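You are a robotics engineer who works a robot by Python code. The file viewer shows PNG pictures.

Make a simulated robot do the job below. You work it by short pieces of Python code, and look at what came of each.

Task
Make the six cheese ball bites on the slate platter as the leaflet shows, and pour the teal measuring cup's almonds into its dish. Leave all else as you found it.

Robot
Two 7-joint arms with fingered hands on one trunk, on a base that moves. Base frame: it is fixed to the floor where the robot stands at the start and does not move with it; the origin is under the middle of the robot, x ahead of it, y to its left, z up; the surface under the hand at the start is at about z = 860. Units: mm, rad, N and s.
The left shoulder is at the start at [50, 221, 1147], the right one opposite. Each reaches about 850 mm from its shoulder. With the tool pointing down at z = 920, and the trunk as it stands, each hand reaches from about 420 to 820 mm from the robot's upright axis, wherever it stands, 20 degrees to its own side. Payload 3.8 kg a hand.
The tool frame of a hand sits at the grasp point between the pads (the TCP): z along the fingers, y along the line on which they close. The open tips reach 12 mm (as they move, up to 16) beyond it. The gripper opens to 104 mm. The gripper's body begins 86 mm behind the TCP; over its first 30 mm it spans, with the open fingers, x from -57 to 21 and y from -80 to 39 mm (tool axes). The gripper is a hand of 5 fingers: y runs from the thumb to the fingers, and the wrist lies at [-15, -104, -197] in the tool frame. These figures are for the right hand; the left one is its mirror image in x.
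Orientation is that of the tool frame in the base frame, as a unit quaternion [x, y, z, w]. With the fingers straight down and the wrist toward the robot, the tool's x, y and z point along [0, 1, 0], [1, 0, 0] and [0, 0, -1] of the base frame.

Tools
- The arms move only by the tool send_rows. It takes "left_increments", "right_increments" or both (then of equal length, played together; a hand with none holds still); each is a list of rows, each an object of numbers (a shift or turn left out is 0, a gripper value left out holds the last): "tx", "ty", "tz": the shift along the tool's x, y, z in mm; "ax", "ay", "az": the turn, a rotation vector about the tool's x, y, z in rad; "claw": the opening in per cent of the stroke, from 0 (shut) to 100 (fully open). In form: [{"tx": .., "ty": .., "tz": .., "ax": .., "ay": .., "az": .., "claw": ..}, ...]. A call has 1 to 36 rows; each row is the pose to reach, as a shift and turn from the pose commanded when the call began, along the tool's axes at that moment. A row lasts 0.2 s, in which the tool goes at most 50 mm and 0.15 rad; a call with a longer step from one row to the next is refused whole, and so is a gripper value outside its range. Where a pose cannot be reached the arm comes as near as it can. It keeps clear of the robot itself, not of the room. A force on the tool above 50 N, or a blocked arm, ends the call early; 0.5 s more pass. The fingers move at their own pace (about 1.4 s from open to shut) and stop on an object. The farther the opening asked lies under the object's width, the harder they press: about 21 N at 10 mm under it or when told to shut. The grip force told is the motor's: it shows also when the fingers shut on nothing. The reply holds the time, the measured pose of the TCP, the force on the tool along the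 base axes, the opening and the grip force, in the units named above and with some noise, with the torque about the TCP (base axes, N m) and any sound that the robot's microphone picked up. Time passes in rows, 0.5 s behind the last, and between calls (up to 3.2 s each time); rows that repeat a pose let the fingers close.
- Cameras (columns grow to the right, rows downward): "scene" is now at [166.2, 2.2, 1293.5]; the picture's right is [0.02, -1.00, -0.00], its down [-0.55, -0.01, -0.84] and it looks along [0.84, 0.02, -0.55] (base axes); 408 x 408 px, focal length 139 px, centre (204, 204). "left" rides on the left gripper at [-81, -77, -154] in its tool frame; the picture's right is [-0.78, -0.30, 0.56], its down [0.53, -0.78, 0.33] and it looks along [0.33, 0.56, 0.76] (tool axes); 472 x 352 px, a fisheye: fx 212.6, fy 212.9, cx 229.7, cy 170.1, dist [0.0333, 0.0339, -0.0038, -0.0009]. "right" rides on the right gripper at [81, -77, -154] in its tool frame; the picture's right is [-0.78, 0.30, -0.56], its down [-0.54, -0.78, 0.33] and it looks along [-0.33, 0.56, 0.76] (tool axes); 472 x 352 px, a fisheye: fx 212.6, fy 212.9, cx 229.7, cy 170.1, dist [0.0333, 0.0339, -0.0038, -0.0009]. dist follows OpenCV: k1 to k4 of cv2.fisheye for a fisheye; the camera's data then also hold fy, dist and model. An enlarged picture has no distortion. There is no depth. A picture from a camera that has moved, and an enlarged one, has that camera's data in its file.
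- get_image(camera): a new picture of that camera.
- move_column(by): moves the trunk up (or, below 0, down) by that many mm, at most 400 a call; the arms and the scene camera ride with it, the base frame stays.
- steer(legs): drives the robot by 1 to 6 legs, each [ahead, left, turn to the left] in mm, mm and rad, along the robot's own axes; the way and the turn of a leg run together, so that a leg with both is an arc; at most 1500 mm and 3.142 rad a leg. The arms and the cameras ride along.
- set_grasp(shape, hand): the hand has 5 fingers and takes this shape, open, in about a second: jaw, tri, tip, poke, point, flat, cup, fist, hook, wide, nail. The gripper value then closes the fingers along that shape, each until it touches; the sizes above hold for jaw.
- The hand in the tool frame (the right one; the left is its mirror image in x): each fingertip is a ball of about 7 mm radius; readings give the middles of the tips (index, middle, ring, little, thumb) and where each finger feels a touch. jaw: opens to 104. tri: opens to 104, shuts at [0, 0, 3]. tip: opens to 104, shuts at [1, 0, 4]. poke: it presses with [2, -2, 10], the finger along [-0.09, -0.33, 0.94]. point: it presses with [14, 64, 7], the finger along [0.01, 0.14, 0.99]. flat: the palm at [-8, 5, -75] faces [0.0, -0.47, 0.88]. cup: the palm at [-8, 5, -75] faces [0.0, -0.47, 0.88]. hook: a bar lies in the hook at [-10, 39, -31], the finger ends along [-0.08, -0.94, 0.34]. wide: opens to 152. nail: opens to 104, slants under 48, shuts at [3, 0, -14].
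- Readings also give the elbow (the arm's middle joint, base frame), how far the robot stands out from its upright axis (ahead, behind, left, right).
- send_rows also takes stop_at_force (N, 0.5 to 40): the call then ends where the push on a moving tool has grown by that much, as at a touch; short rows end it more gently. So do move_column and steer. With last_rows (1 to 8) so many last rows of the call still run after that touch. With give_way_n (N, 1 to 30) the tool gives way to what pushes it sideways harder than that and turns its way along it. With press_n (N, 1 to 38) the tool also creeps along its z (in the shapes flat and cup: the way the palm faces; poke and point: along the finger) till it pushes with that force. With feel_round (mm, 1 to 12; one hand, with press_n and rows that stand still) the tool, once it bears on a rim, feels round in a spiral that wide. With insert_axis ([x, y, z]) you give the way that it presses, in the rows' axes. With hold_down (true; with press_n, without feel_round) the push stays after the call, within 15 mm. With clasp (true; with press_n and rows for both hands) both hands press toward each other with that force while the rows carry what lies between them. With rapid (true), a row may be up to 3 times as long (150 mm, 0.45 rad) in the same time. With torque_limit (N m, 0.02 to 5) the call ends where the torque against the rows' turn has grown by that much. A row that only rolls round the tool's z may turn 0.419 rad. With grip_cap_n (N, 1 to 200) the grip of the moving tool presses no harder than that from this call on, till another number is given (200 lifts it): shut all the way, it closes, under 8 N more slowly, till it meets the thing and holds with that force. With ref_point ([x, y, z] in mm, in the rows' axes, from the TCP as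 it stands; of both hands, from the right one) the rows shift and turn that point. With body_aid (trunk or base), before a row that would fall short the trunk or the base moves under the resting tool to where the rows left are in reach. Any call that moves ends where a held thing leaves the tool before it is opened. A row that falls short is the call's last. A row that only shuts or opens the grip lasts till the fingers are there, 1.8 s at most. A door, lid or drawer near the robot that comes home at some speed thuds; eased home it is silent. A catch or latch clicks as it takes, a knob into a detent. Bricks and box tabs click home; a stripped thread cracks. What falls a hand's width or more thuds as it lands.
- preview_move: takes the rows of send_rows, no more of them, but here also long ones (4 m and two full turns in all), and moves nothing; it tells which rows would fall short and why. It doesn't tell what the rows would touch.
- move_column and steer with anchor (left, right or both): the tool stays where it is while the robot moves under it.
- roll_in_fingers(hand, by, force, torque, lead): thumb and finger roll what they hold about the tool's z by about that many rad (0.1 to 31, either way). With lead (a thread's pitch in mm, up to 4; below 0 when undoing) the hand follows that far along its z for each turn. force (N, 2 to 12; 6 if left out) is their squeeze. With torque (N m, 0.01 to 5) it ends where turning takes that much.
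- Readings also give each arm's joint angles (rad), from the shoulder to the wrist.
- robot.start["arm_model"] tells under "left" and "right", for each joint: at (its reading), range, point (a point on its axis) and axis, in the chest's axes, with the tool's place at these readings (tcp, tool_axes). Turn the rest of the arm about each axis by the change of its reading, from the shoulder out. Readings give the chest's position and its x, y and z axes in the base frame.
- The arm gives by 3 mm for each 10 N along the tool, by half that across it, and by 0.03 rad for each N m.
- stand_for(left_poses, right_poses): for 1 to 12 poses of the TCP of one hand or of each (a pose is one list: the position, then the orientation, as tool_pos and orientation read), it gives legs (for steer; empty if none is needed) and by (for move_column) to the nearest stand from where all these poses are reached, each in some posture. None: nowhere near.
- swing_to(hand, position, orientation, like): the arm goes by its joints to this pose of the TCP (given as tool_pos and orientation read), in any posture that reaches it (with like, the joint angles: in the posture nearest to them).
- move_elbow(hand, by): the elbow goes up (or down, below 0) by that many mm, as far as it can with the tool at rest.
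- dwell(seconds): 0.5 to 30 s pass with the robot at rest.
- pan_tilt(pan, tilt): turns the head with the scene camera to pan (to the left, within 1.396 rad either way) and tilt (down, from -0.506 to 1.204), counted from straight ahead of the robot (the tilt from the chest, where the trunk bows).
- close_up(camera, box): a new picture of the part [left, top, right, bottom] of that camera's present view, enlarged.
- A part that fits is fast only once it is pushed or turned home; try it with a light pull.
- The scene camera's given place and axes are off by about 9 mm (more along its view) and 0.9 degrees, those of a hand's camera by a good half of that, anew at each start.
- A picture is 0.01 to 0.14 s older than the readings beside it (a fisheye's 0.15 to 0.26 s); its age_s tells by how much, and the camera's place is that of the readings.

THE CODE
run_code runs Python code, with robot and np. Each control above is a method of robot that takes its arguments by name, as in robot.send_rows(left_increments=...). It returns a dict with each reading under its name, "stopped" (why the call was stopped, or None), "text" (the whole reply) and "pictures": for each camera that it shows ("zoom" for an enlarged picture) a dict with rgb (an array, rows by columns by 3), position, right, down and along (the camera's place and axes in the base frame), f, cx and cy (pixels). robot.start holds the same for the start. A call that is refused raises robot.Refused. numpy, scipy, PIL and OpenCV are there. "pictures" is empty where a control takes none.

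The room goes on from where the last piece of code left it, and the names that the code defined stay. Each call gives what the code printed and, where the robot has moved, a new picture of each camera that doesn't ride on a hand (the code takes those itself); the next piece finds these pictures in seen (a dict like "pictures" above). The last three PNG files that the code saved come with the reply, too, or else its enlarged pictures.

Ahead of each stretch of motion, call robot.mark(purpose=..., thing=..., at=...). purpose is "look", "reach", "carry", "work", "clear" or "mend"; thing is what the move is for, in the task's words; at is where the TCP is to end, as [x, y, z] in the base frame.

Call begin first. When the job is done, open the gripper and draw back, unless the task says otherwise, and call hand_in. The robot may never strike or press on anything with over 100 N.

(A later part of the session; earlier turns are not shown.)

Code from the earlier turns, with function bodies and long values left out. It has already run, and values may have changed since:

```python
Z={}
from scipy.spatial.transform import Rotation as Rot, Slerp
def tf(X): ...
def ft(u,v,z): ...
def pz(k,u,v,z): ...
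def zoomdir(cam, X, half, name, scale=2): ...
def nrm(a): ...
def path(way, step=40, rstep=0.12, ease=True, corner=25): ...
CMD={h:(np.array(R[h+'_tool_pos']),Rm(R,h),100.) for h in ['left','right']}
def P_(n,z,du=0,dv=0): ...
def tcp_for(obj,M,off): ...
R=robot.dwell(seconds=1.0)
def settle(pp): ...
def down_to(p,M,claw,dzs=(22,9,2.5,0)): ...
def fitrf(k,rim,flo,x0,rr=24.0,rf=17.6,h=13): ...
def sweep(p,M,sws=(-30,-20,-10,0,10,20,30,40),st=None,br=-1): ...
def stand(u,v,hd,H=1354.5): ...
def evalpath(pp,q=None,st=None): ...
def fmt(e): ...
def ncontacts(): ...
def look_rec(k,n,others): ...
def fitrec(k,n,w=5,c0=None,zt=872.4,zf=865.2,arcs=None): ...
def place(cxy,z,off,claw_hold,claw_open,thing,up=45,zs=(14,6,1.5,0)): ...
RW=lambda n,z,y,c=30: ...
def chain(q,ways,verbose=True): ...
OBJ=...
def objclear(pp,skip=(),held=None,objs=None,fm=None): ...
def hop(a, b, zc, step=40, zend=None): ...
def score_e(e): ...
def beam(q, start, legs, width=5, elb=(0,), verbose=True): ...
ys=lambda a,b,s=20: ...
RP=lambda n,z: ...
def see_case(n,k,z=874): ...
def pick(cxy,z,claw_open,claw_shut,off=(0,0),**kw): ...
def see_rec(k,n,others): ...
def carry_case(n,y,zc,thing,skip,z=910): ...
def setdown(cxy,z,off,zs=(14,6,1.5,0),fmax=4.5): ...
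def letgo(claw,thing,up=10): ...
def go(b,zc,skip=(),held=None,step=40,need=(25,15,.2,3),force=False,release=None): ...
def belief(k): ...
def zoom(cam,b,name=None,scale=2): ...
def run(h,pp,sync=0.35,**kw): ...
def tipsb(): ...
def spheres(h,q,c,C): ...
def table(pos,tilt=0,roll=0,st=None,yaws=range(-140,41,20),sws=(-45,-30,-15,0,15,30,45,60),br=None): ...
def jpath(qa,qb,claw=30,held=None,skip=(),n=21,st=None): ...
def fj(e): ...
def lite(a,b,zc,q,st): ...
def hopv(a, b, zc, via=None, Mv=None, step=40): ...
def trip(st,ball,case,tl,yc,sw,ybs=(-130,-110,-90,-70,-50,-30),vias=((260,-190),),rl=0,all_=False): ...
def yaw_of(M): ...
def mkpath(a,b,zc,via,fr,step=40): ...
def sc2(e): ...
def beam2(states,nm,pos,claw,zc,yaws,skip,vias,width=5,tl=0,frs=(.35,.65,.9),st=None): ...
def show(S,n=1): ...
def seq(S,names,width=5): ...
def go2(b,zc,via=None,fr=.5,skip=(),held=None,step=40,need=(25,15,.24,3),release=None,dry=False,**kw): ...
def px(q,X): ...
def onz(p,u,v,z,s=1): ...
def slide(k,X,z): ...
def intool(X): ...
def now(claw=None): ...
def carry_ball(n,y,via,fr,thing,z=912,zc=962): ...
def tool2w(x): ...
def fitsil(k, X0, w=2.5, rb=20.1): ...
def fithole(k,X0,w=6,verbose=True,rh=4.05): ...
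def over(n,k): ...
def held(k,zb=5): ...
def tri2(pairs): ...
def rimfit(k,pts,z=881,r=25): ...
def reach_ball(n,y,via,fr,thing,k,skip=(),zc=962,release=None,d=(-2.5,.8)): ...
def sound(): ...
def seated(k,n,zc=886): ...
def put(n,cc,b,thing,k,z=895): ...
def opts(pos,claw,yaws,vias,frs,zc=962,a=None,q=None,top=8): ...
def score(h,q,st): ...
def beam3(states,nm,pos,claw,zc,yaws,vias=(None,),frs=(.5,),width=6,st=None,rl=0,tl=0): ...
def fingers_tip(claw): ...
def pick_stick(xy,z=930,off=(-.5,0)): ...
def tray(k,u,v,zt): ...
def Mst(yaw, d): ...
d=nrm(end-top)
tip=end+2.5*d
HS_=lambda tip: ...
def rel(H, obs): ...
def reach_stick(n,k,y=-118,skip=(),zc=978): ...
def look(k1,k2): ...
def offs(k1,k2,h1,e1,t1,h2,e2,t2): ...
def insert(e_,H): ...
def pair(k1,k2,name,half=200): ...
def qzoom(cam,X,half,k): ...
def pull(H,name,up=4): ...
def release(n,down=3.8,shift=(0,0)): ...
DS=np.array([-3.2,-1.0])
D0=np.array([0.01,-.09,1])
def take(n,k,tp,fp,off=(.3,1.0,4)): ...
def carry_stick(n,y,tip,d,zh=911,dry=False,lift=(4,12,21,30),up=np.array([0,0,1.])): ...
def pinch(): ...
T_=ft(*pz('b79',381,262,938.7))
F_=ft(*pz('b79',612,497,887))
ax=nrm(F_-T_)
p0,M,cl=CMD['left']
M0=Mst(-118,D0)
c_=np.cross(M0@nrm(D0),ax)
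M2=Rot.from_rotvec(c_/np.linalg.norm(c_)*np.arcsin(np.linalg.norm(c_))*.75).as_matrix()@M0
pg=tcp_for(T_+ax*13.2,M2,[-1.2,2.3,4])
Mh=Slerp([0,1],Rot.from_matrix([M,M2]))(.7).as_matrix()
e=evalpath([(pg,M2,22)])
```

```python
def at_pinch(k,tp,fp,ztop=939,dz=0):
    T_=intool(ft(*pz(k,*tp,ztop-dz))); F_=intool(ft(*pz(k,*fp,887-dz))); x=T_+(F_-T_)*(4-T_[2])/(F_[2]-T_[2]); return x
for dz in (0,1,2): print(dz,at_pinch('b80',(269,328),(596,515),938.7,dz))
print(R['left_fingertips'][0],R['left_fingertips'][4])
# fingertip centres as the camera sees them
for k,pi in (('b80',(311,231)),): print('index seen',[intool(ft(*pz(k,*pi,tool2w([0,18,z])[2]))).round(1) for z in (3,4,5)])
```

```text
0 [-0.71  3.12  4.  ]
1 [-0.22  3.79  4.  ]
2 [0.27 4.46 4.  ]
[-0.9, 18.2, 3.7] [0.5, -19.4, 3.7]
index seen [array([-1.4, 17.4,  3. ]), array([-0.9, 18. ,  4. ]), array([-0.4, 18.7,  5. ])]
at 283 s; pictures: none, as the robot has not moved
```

```python
p0,M,cl=CMD['left']; pg=p0+M@np.array([1.1,1.8,0])-[0,0,.8]
def touched():
    T_=[t for t in (R.get('left_touch') or []) if t]; return len(T_)>=2 and not R['stopped'] and -3.4<np.mean([t[0] for t in T_])<1.2
run('left',[(pg,M,22),(pg,M,22),(pg,M,0)],sync=0,grip_cap_n=4)
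if touched():
    OBJ.pop('s4',None)
    if carry_stick('b2',-52,tip,d,up=-ax*.6+np.array([0,0,.4])): look('b81','b82')
else: zoomdir('left',tool2w([0,0,20]),40,'b81')
```

```text
t=285.0 stop=None tcp [ 304.67 -462.83  929.6 ] err [ 0.65 -2.38  0.85] rot [-0.86  4.64 -1.58] yaw -118.1 F [0.4, -0.2, 0.7] w 0.0 g 2.9 sw 0 clr [ 27.57 238.7 ] q [0.5, 1.19, -0.91, 1.51, 1.97, -1.01, -1.49] H 1358.1
    left_touch : [[-3.3, 1.1, 4.3], None, None, None, [-2.6, -4.2, 4.1]]
plan leaf 28 wall 34 jm 0.81 dq 0.13 sw -7 n 15 j4 0.87 q [0.76, 1.07, -0.86, 0.87, 1.88, -0.75, -0.84] (np.float64(12.6), 'Bf2', 6, 17)
t=288.5 stop=None tcp [ 549.32 -383.32  978.6 ] err [-1.48  0.93  1.03] rot [ 0.52 -3.06  6.93] yaw -51.6 F [0.6, -0.5, 0.0] w 0.2 g 2.6 sw -7 clr [116.7  34.2] q [0.74, 1.08, -0.85, 0.89, 1.87, -0.74, -0.83] H 1358.4
    left_touch : [[-3.2, 2.5, 3.9], None, None, None, [-2.8, -4.0, 4.1]]
at 288 s; pictures: scene, b81.png, b82.png
```

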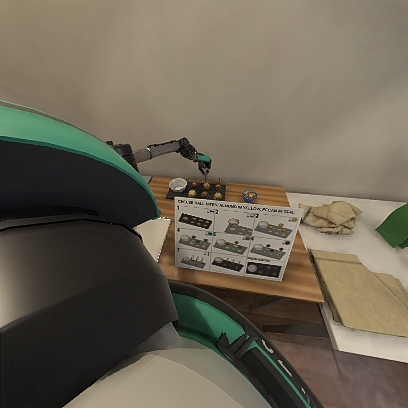

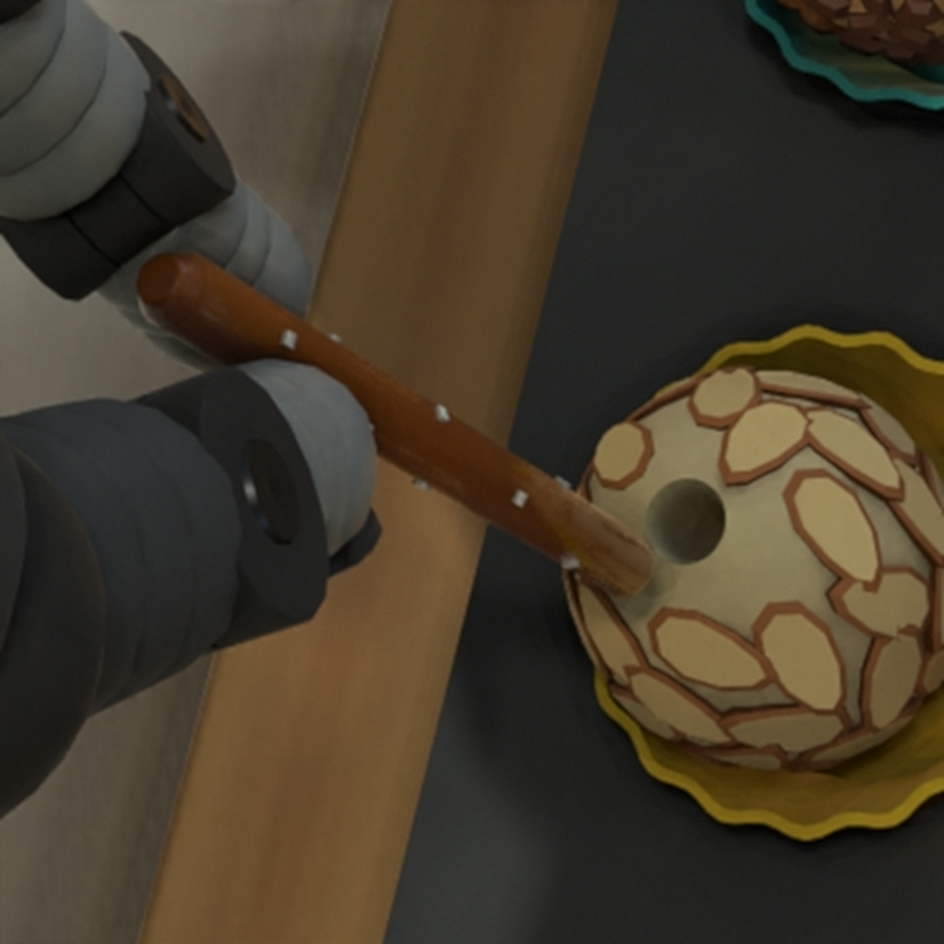

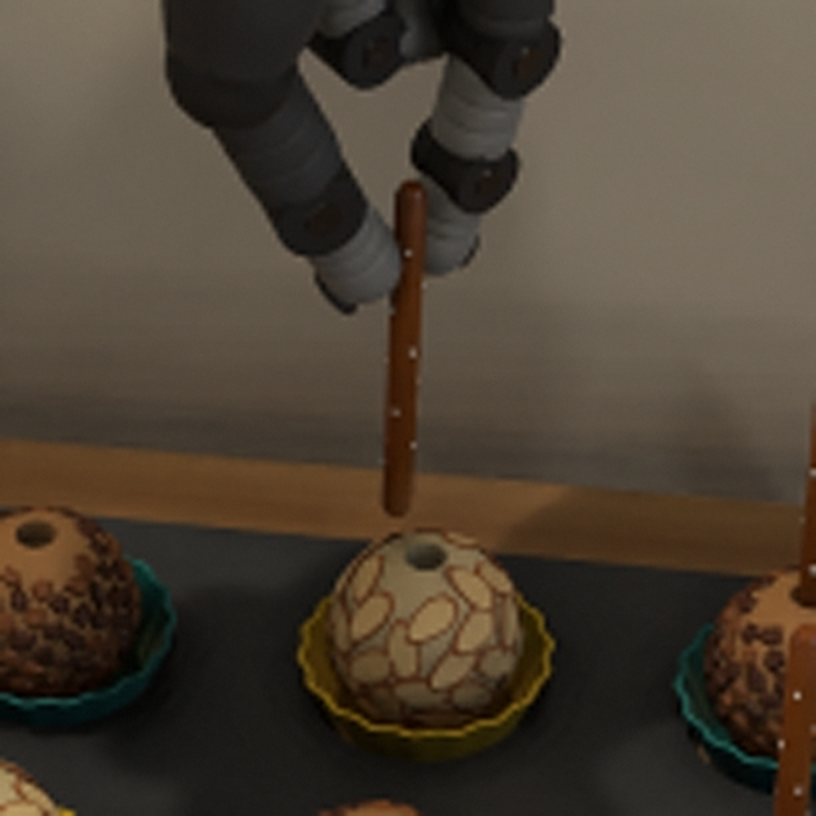

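```python
H,e_=offs('b81','b82',(686,521),(625,566),(161,283),(425,555),(398,505),(411,188))
ok,dep=insert(e_,H); print(ok)
zoomdir('left',H+[0,0,22],40,'b83')
if ok: pull(H,'b84')
else: zoomdir('scene',H+[0,0,15],12,'b84')
```

```text
hole [ 547.04 -391.32  904.2 ] one view [-0.1   6.52  9.66] two views [-0.9   6.37 11.65] 0.89 lean [ 1.42 -2.  ] len 71.9 0.27
t=291.3 stop=stopped in row 11 (left hand): the force on the tool changed by as much as was asked; the commanded pose now lies on the row's line, as far along as the tool got tcp [ 550.49 -390.3   949.  ] err [0. 0. 0.] rot [0. 0. 0.] yaw -51.7 F [-0.1, -0.4, -0.1] w 0.1 g 2.7 sw -10 clr [91.19 33.5 ] q [0.74, 0.99, -0.83, 0.78, 1.87, -0.73, -0.91] H 1358.4
    heard : snap
   > heard: snap
   > stopped in row 11 (left hand): the force on the tool changed by as much as was asked; the commanded pose now lies on the row's line, as far along as the tool got
depth 20.574130540364493
True
t=292.0 stop=None tcp [ 550.53 -390.75  953.9 ] err [ 0.04 -0.45  0.9 ] rot [ 0.75  2.73 -0.06] yaw -51.7 F [-0.1, -0.1, 0.4] w 0.1 g 3.5 sw -10 clr [94.02 32.75] q [0.74, 1.0, -0.83, 0.79, 1.87, -0.73, -0.9] H 1358.4
at 292 s; pictures: scene, b83.png, b84.png
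```

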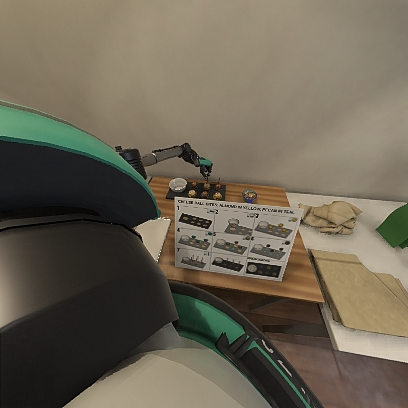

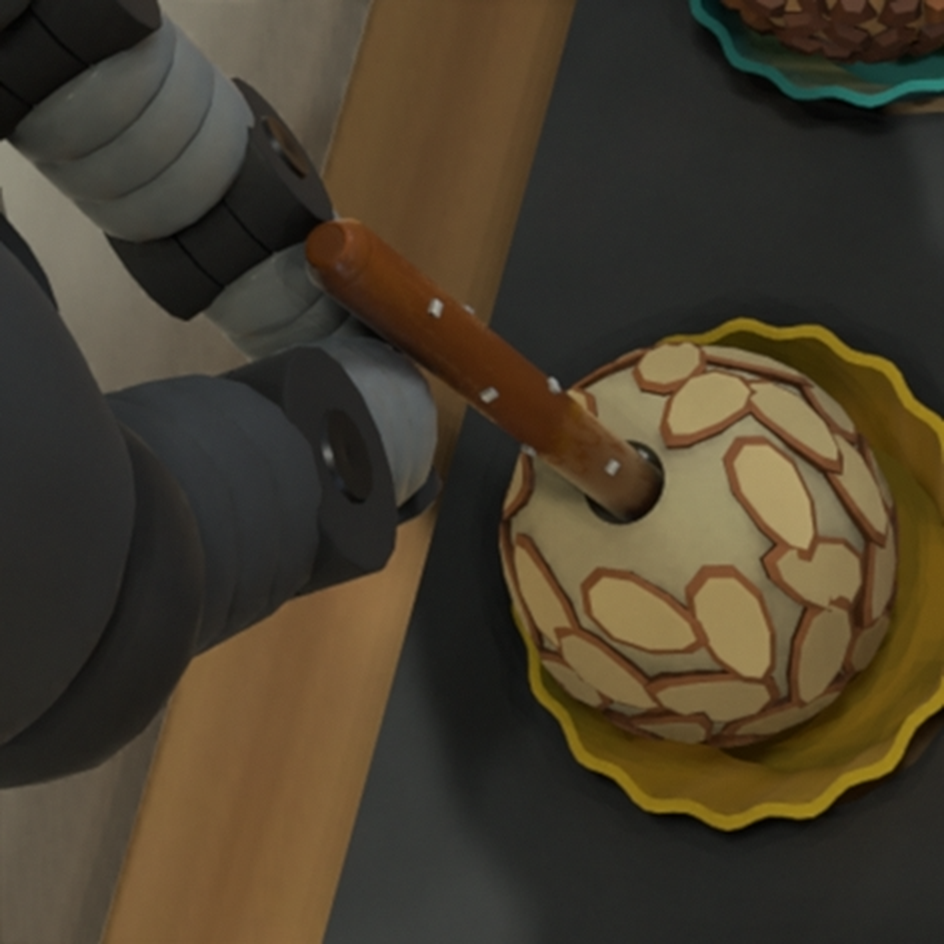

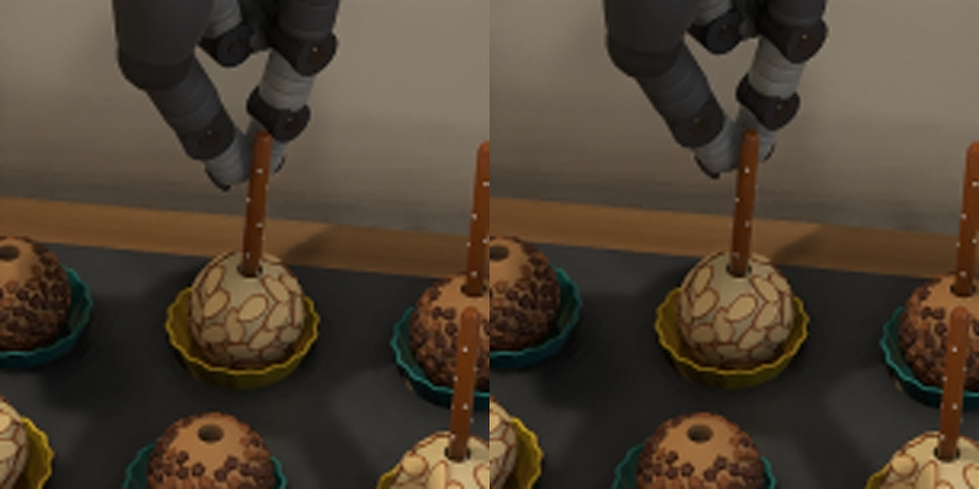

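```python
zoomdir('left',H+[0,0,12],40,'b85'); zoomdir('scene',H+[0,0,15],10,'b86')
```

```text
at 292 s; pictures: b85.png, b86.png
```

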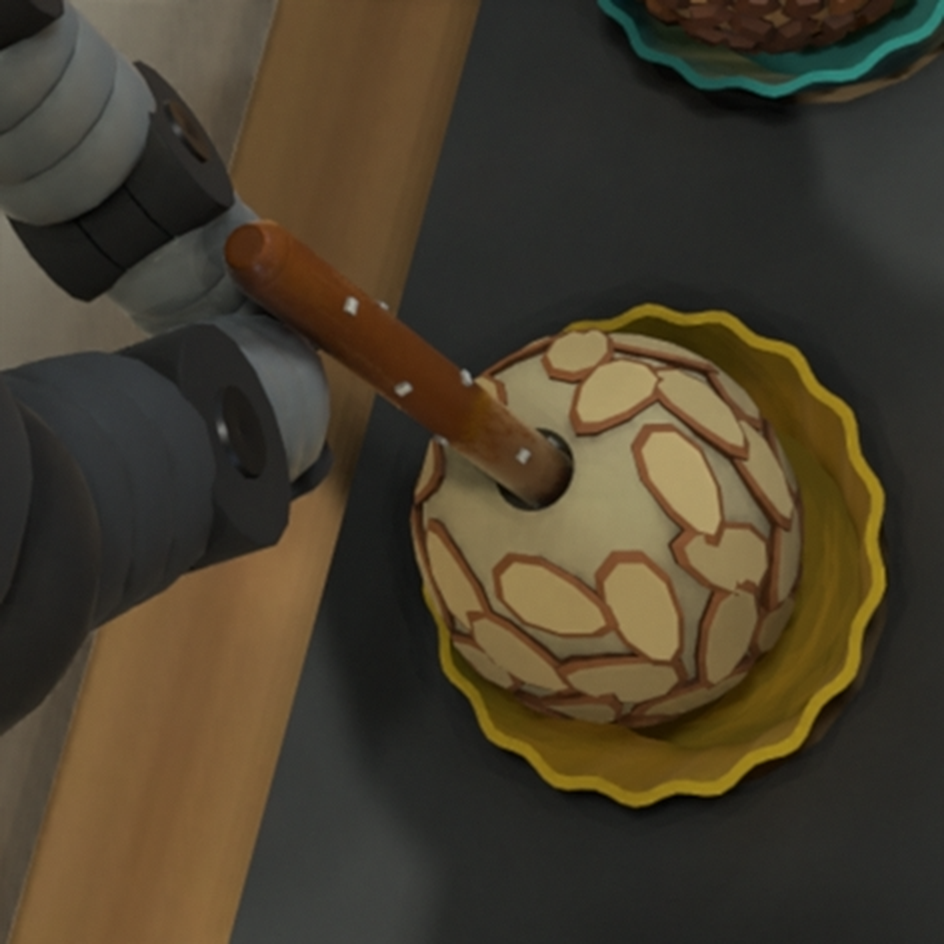

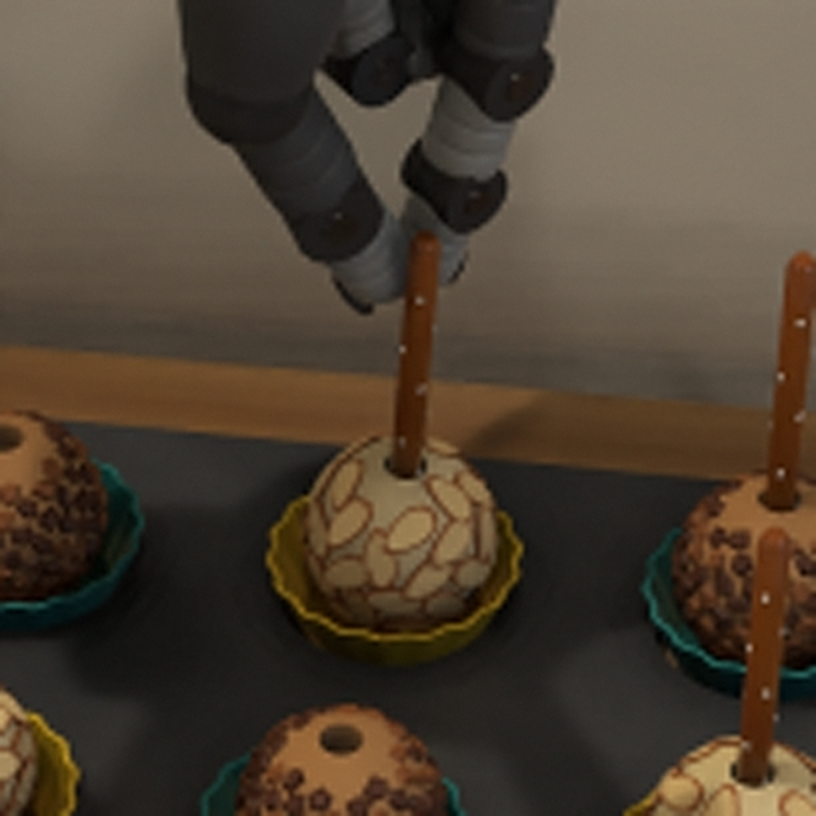

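```python
Hh=ft(*pz('b85',535,469,904.2)); t_,r_=rel(Hh,[('b85',(535,469),(245,246),1),('b86',(406,466),(426,238),.6)]); print('top rel hole',t_,r_,'lean',np.degrees(t_[:2]/t_[2]))
rr=rimfit('b85',[(650,310),(722,317),(790,350),(845,410),(877,495),(878,590),(850,678),(795,747),(720,789),(637,800),(560,783),(492,735),(447,670)]); print('case',rr,'hole-case',tf(Hh)[:2]-rr[:2])
```

```text
top rel hole [-2.51 -3.57 56.86] 0.28714058699638767 lean [-2.53 -3.6 ]
case [ 543.01 -391.99   24.99] hole-case [ 1.07 -1.81]
at 292 s; pictures: none, as the robot has not moved
```

```python
p1,M,cl=CMD['left']; robot.mark(purpose='clear',thing='pretzel stick',at=(p1+[0,0,24]).tolist())
run('left',[(p1+M[:,0]*2,M,22),(p1+M[:,0]*3+[0,0,8],M,22),(p1+M[:,0]*3+[0,0,10],M,22)],sync=0); OBJ['Sb2']=(546,-391,3.5,961)
zoomdir('left',H+[0,0,12],40,'b87'); zoomdir('scene',H+[0,0,15],10,'b88')
```

```text
t=293.1 stop=None tcp [ 552.43 -389.44  962.3 ] err [-0.42 -0.99 -0.63] rot [ 0.75  2.73 -0.06] yaw -51.7 F [0.3, 0.7, 0.3] w 22.1 g 0.0 sw -10 clr [98.79 31.33] q [0.75, 1.01, -0.83, 0.81, 1.86, -0.75, -0.88] H 1358.4
at 293 s; pictures: scene, b87.png, b88.png
```

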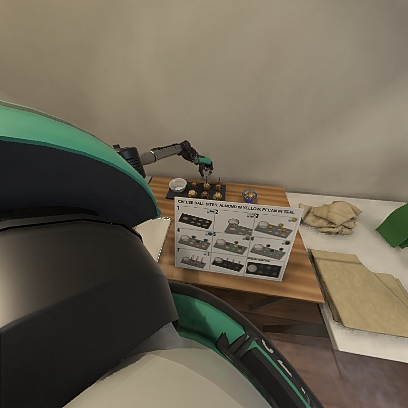

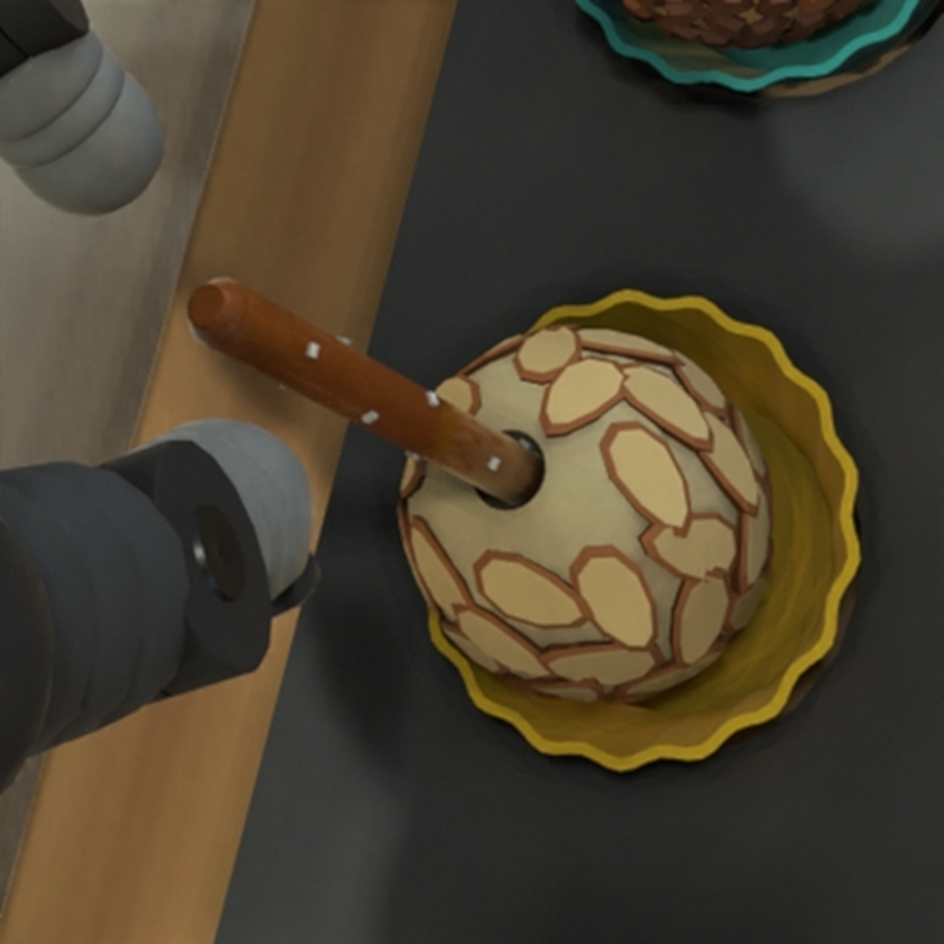

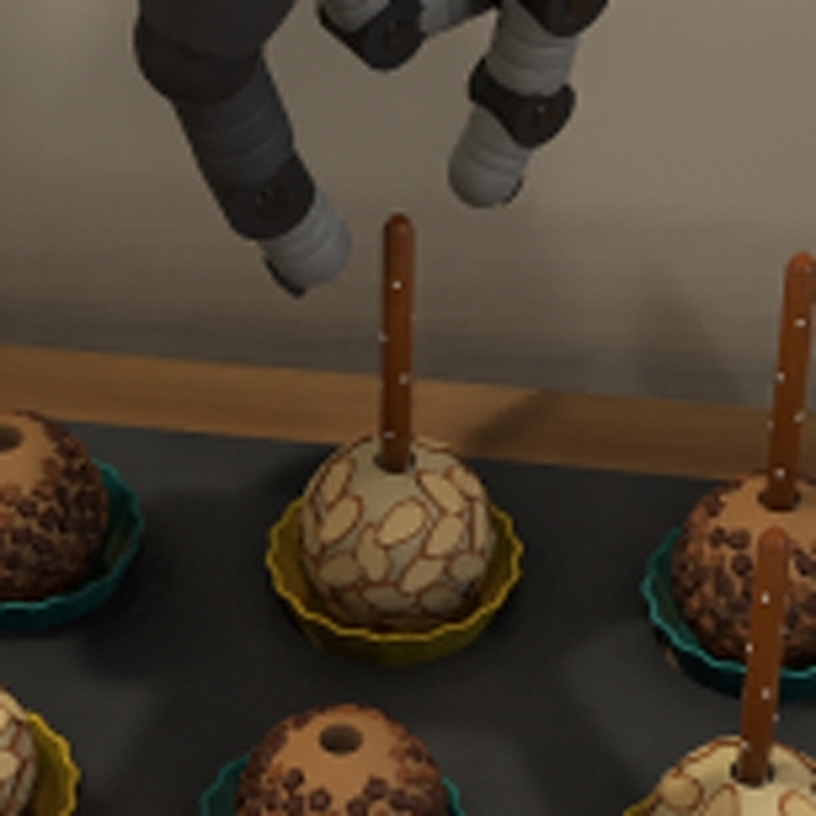

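```python
def reach_stick(n,k,y=-118,zc=980):
    robot.mark(purpose='reach',thing='pretzel stick',at=P_(n,930,*DS).tolist()); a=CMD['left']; M=Mst(y,D0); pg=tcp_for(P_(n,926,*DS),M,[-.7,1.2,4]); b=(pg,M,22); sl=Slerp([0,1],Rot.from_matrix([a[1],M]))
    f=lambda t,z,r:(np.array([*(a[0]+(b[0]-a[0])*t)[:2],z]),sl(r).as_matrix(),22)
    pp=path([a,f(0,zc-4,0),f(.12,zc,.12),f(.88,zc-6,.94),(pg+[0,0,26],M,22)],step=42,rstep=.135,corner=10)+[(pg+[0,0,z],M,22) for z in (18,9,2.5,.3,0)]; e=evalpath(pp); oc_=objclear(pp[2:],[n]); print('plan',fmt(e),oc_)
    if e['leaf']<15 or e['wall']<25 or e['jm']<.25 or oc_[0]<3: print('NOT RUN'); return False
    run('left',pp); zoomdir('left',tool2w([0,0,20]),40,k); return True
DS=np.array([-3.2,-.6]); reach_stick('s3','b89',y=-120)
```

```text
plan leaf 39 wall 38 jm 0.72 dq 0.12 sw 4 n 16 j4 0.90 q [0.37, 1.24, -0.79, 1.43, 2.11, -1.11, -1.69] (np.float64(2.6), 's2', 13, 1)
NOT RUN
at 293 s; pictures: none, as the robot has not moved
```

```python
reach_stick('s3','b89',y=-125)
```

```text
plan leaf 37 wall 37 jm 0.74 dq 0.11 sw 2 n 17 j4 0.89 q [0.41, 1.2, -0.8, 1.39, 2.08, -1.19, -1.74] (np.float64(5.6), 's2', 14, 1)
t=296.7 stop=None tcp [ 311.25 -417.79  931.  ] err [ 1.45 -0.04  1.13] rot [-5.31  7.76 -2.87] yaw -125.1 F [0.2, 0.4, -0.2] w 22.4 g 0.1 sw 1 clr [ 38.57 214.73] q [0.42, 1.19, -0.79, 1.37, 2.07, -1.21, -1.74] H 1358.0
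at 297 s; pictures: scene, b89.png
```

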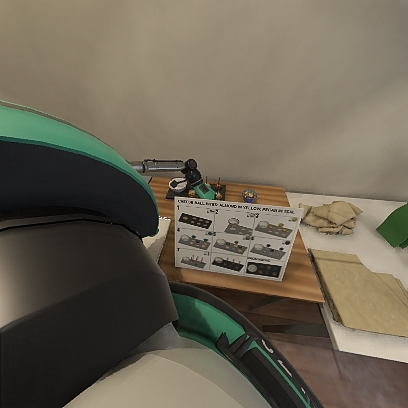

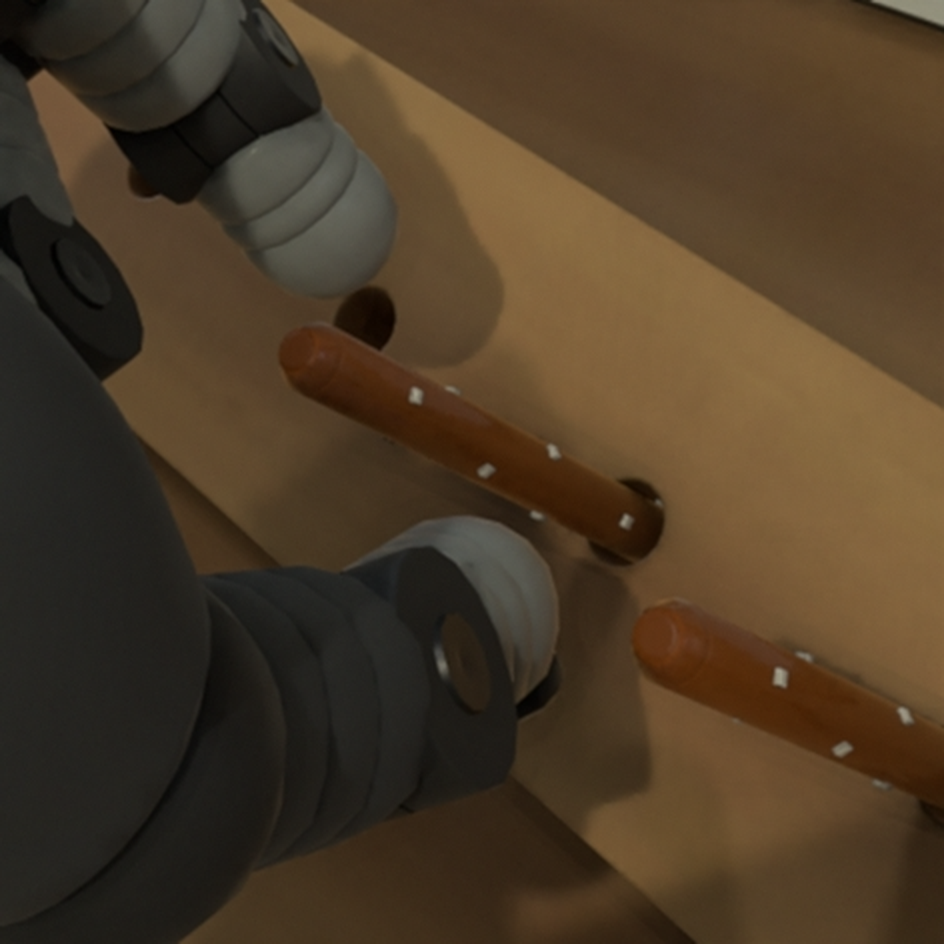

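```python
def check_pinch(k,tp,fp):
    dz=(R['left_tool_pos'][2]-CMD['left'][0][2])*.8; x=at_pinch(k,tp,fp,939.3,dz); print('stick at pinch',x,'dz',round(dz,1)); return x
def close_or_shift(x,k2):
    p0,M,_=CMD['left']
    if -1.7<x[0]<.1 and -1<x[1]<3.6:
        run('left',[(p0,M,0)],sync=0,grip_cap_n=5); return touched()
    pg=p0+M@np.array([x[0]+.7,x[1]-1.2,0]); run('left',[(pg,M,22)],sync=0); zoomdir('left',tool2w([0,0,20]),40,k2); return False
x=check_pinch('b89',(299,353),(625,521))
if close_or_shift(x,'b90'):
    OBJ.pop('s3',None)
    if carry_stick('f2',-68,tip,d): look('b90','b91')
```

```text
stick at pinch [-1.25  1.33  4.  ] dz 0.6
t=298.2 stop=None tcp [ 311.32 -417.6   931.2 ] err [1.02 0.16 0.94] rot [-2.    5.71 -0.21] yaw -125.0 F [-0.1, 0.3, -0.1] w 2.8 g 4.8 sw 1 clr [ 38.36 214.86] q [0.42, 1.19, -0.79, 1.38, 2.07, -1.21, -1.74] H 1358.0
    left_touch : [[-2.0, 1.6, 4.4], None, None, None, [-0.6, -4.5, 2.5]]
plan leaf 38 wall 114 jm 0.69 dq 0.11 sw 1 n 14 j4 1.21 q [0.5, 1.26, -0.76, 1.21, 2.05, -0.77, -1.03] (np.float64(29.5), 'cf2', 9, 17)
t=301.4 stop=None tcp [ 472.39 -386.99  978.7 ] err [-0.44  0.62  1.13] rot [-5.06  4.83 -2.79] yaw -68.1 F [-0.4, -0.7, -0.5] w 1.8 g 4.6 sw 1 clr [130.   112.59] q [0.52, 1.25, -0.77, 1.2, 2.06, -0.78, -1.04] H 1358.5
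    left_touch : [[-1.8, 2.2, 3.6], None, None, None, [-1.1, -3.3, 2.9]]
at 301 s; pictures: scene, b90.png, b91.png
```

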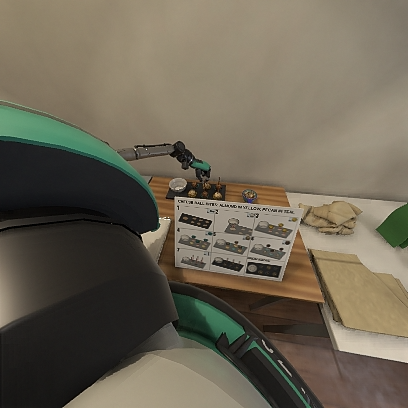

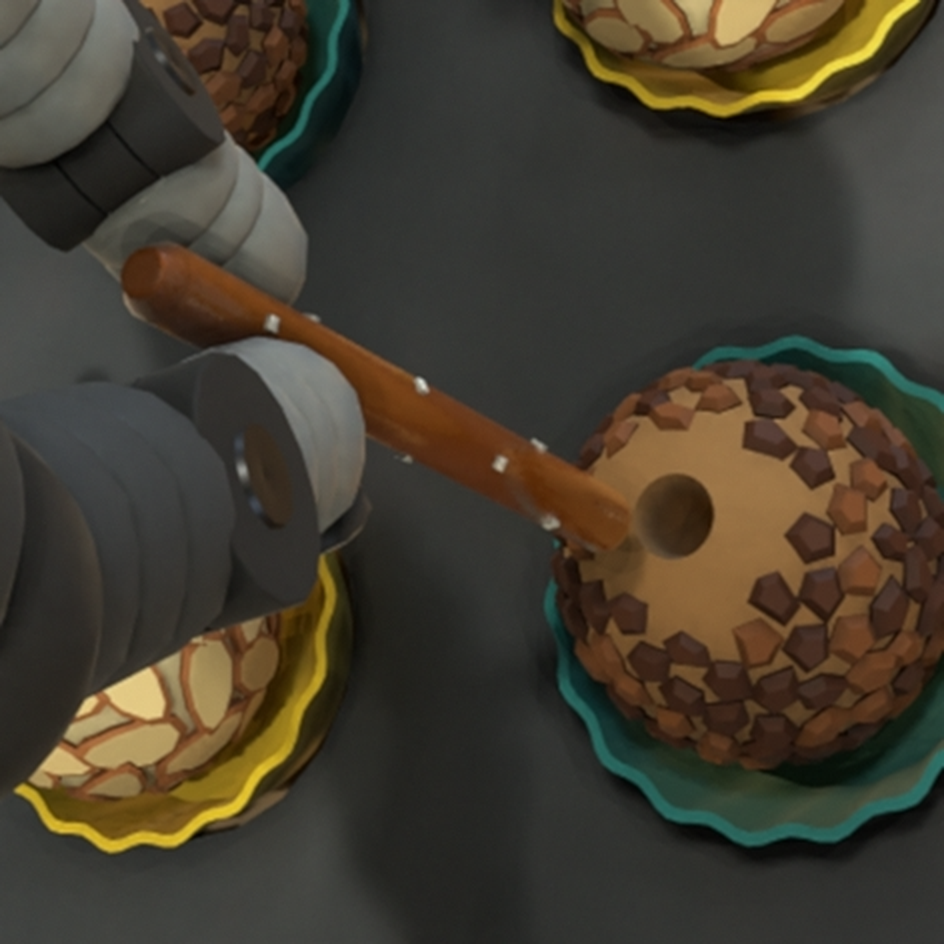

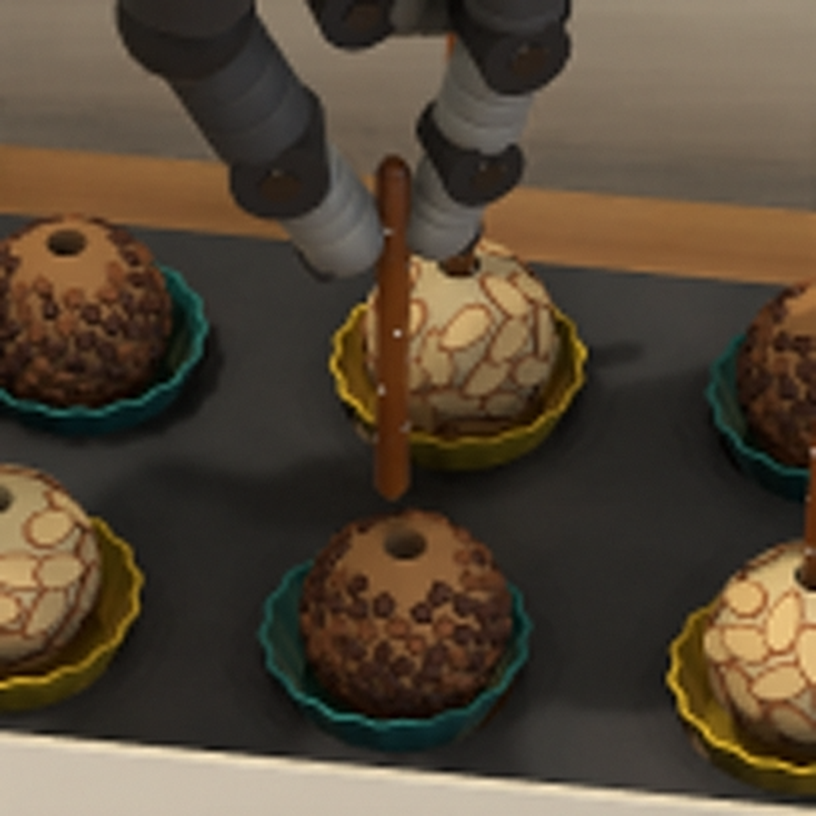

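```python
H,e_=offs('b90','b91',(674,516),(602,519),(143,274),(404,543),(392,487),(393,164))
ok,dep=insert(e_,H); print(ok)
if ok and touched(): pull(H,'b92')
else: zoomdir('left',H+[0,0,22],40,'b92'); zoomdir('scene',H+[0,0,15],12,'b93')
```

```text
hole [ 468.44 -391.74  904.2 ] one view [2.73 2.36 9.7 ] two views [ 2.05  2.72 11.28] 0.2 lean [0.23 0.01] len 72.8 0.48
t=304.0 stop=stopped in row 11 (left hand): the force on the tool changed by as much as was asked; the commanded pose now lies on the row's line, as far along as the tool got tcp [ 470.56 -390.36  949.6 ] err [0. 0. 0.] rot [0. 0. 0.] yaw -68.2 F [0.1, 0.3, 0.8] w 1.8 g 4.5 sw 0 clr [123.54 115.11] q [0.49, 1.19, -0.77, 1.14, 2.06, -0.76, -1.09] H 1358.5
    left_touch : [[-1.8, 1.4, 3.8], None, None, None, [-1.3, -4.3, 2.3]]
    heard : snap
   > heard: snap
   > stopped in row 11 (left hand): the force on the tool changed by as much as was asked; the commanded pose now lies on the row's line, as far along as the tool got
depth 20.21524130510185
True
at 304 s; pictures: scene, b92.png, b93.png
```

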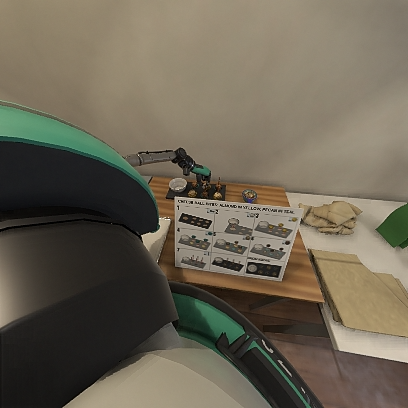

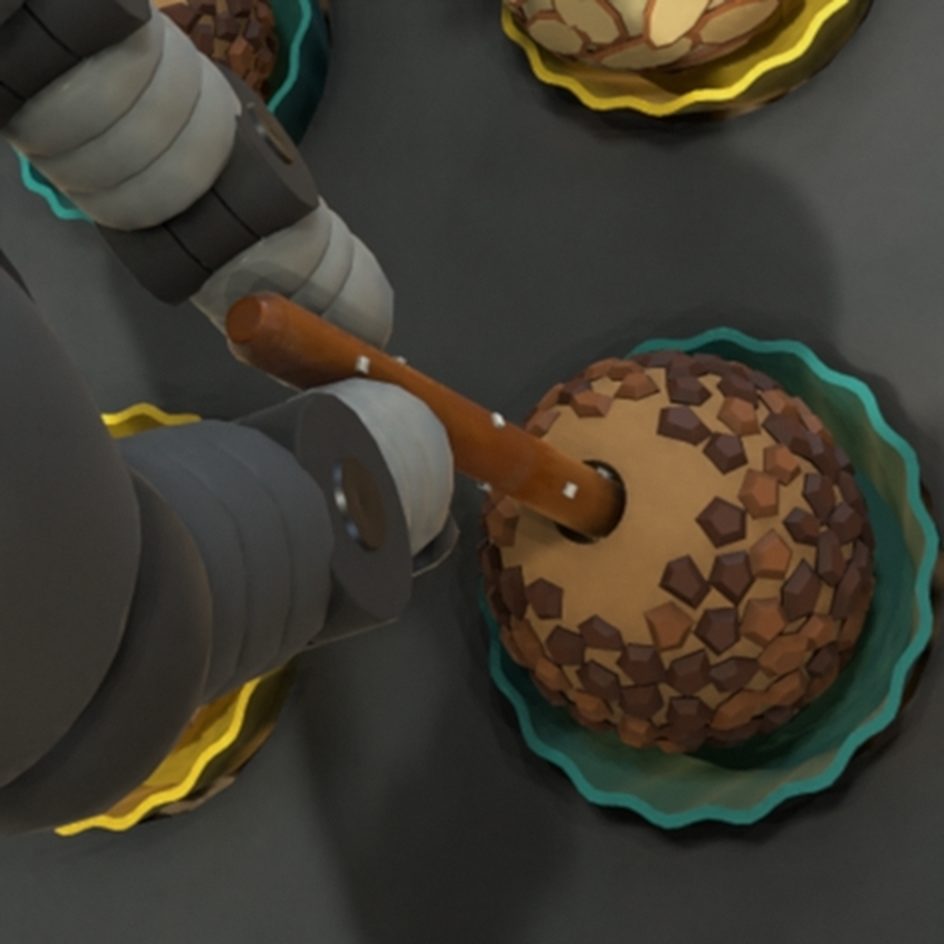

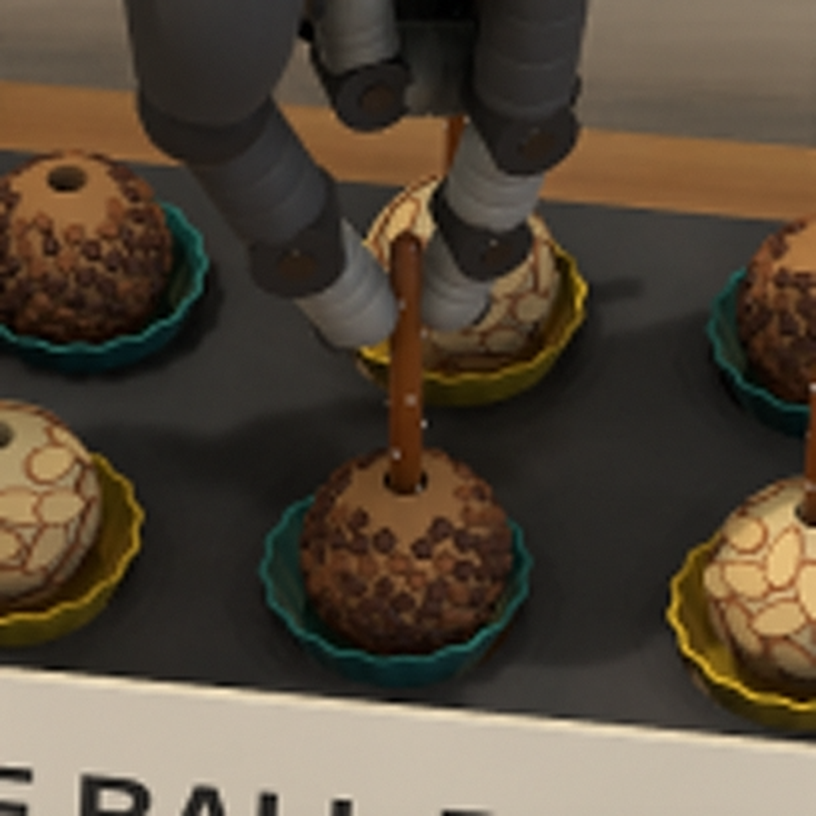

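```python
pull(H,'b94')
```

```text
t=304.8 stop=None tcp [ 469.36 -390.97  952.3 ] err [-1.2  -0.61 -1.3 ] rot [0. 0. 0.] yaw -68.2 F [0.7, 0.3, -0.7] w 1.8 g 5.1 sw 0 clr [123.57 115.49] q [0.49, 1.2, -0.77, 1.15, 2.06, -0.76, -1.08] H 1358.5
    left_touch : [[-1.4, 2.6, 4.2], None, None, None, [-2.4, -4.0, 3.3]]
at 305 s; pictures: scene, b94.png
```

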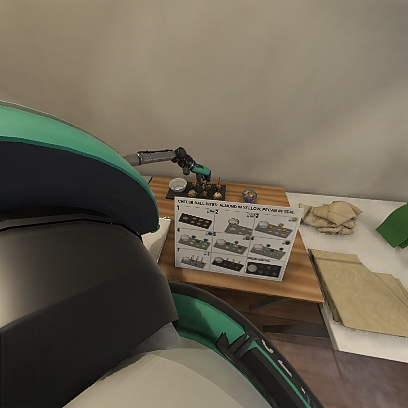

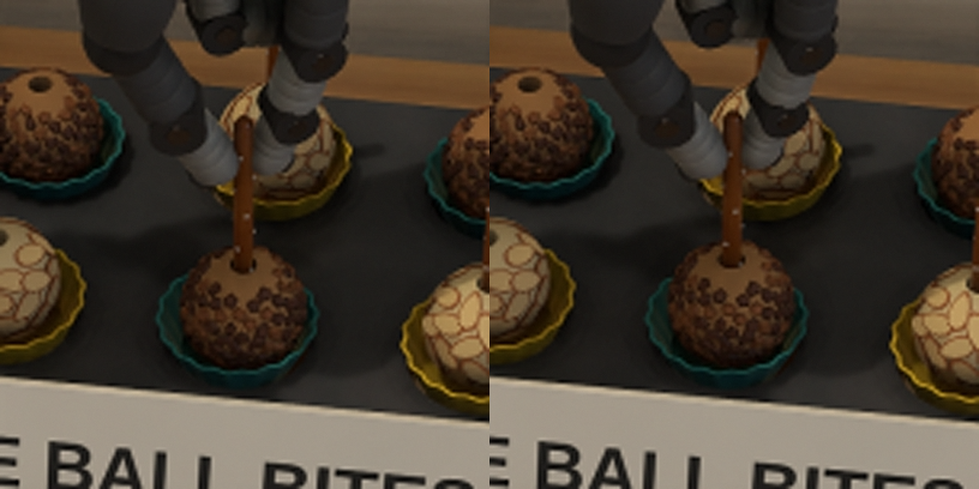

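```python
release('f2',down=3,shift=(0,1.5)); DS=np.array([-2.6,-.3]); reach_stick('s2','b95',y=-125)
```

```text
t=306.9 stop=None tcp [ 469.78 -388.78  958.5 ] err [-0.78  0.09 -0.1 ] rot [0. 0. 0.] yaw -68.2 F [0.7, -1.5, -0.5] w 23.4 g 0.0 sw 0 clr [125.02 114.77] q [0.49, 1.21, -0.76, 1.16, 2.05, -0.76, -1.07] H 1358.5
plan leaf 41 wall 118 jm 0.66 dq 0.12 sw 6 n 15 j4 1.22 q [0.34, 1.27, -0.76, 1.37, 2.15, -1.21, -1.83] (np.float64(6.0), 's1', 12, 1)
t=310.0 stop=None tcp [ 314.17 -377.25  928.4 ] err [ 0.48  0.61 -1.47] rot [-0.42 -2.64  3.7 ] yaw -124.8 F [0.4, -0.5, 0.2] w 23.4 g 0.1 sw 6 clr [ 40.53 217.75] q [0.34, 1.26, -0.76, 1.37, 2.14, -1.21, -1.83] H 1359.9
at 310 s; pictures: scene, b95.png
```

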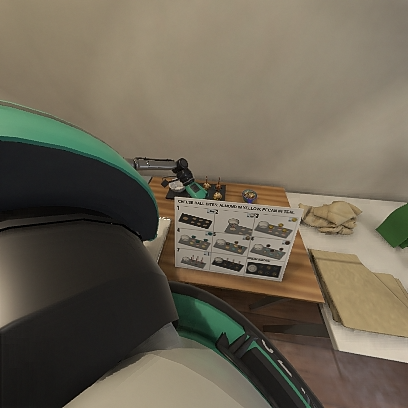

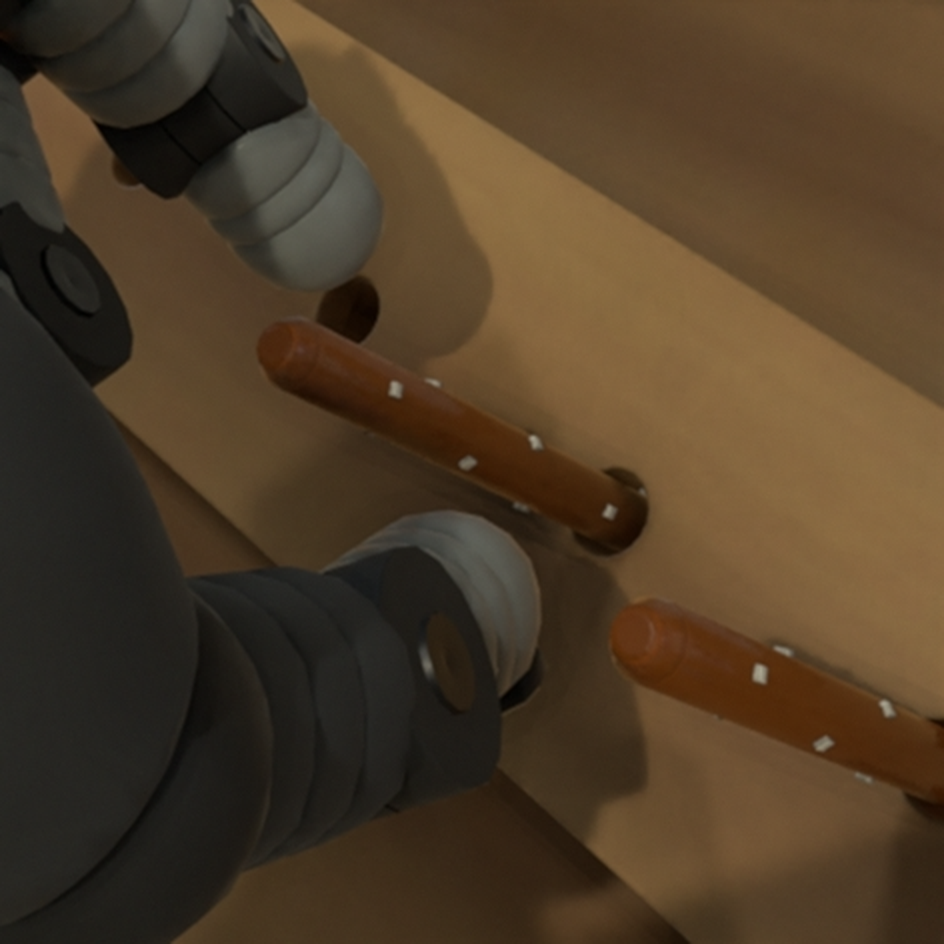

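```python
x=check_pinch('b95',(278,348),(609,511))
if close_or_shift(x,'b96'):
    OBJ.pop('s2',None)
    if carry_stick('b1',-50,tip+[1.2,0,0],d): look('b96','b97')
```

```text
stick at pinch [-1.86  0.79  4.  ] dz -0.8
t=310.5 stop=None tcp [ 312.66 -377.84  929.1 ] err [-0.49 -1.2  -0.23] rot [ 1.64 -2.33  0.79] yaw -124.9 F [-0.2, 0.0, -0.3] w 23.4 g 0.1 sw 7 clr [ 39.09 218.99] q [0.33, 1.27, -0.76, 1.37, 2.15, -1.2, -1.84] H 1359.9
at 311 s; pictures: scene, b96.png
```

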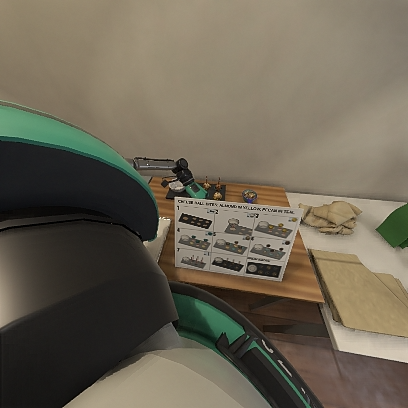

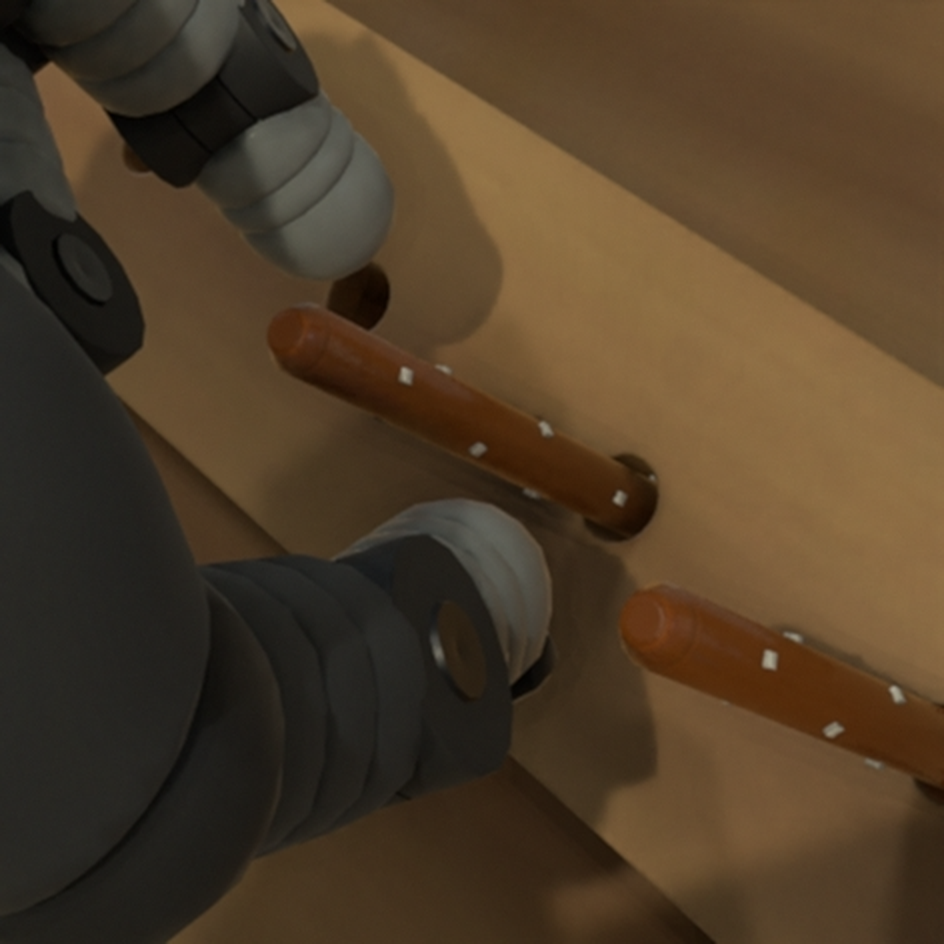

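```python
zoomdir('left',tool2w([0,0,20]),40,'b97'); print(np.abs(Z['b97']['rgb'].astype(int)-Z['b96']['rgb']).mean()); x=check_pinch('b96',(289,335),(619,497))
```

```text
1.04601617111941
stick at pinch [-1.54  1.35  4.  ] dz -0.2
at 311 s; pictures: b97.png
```

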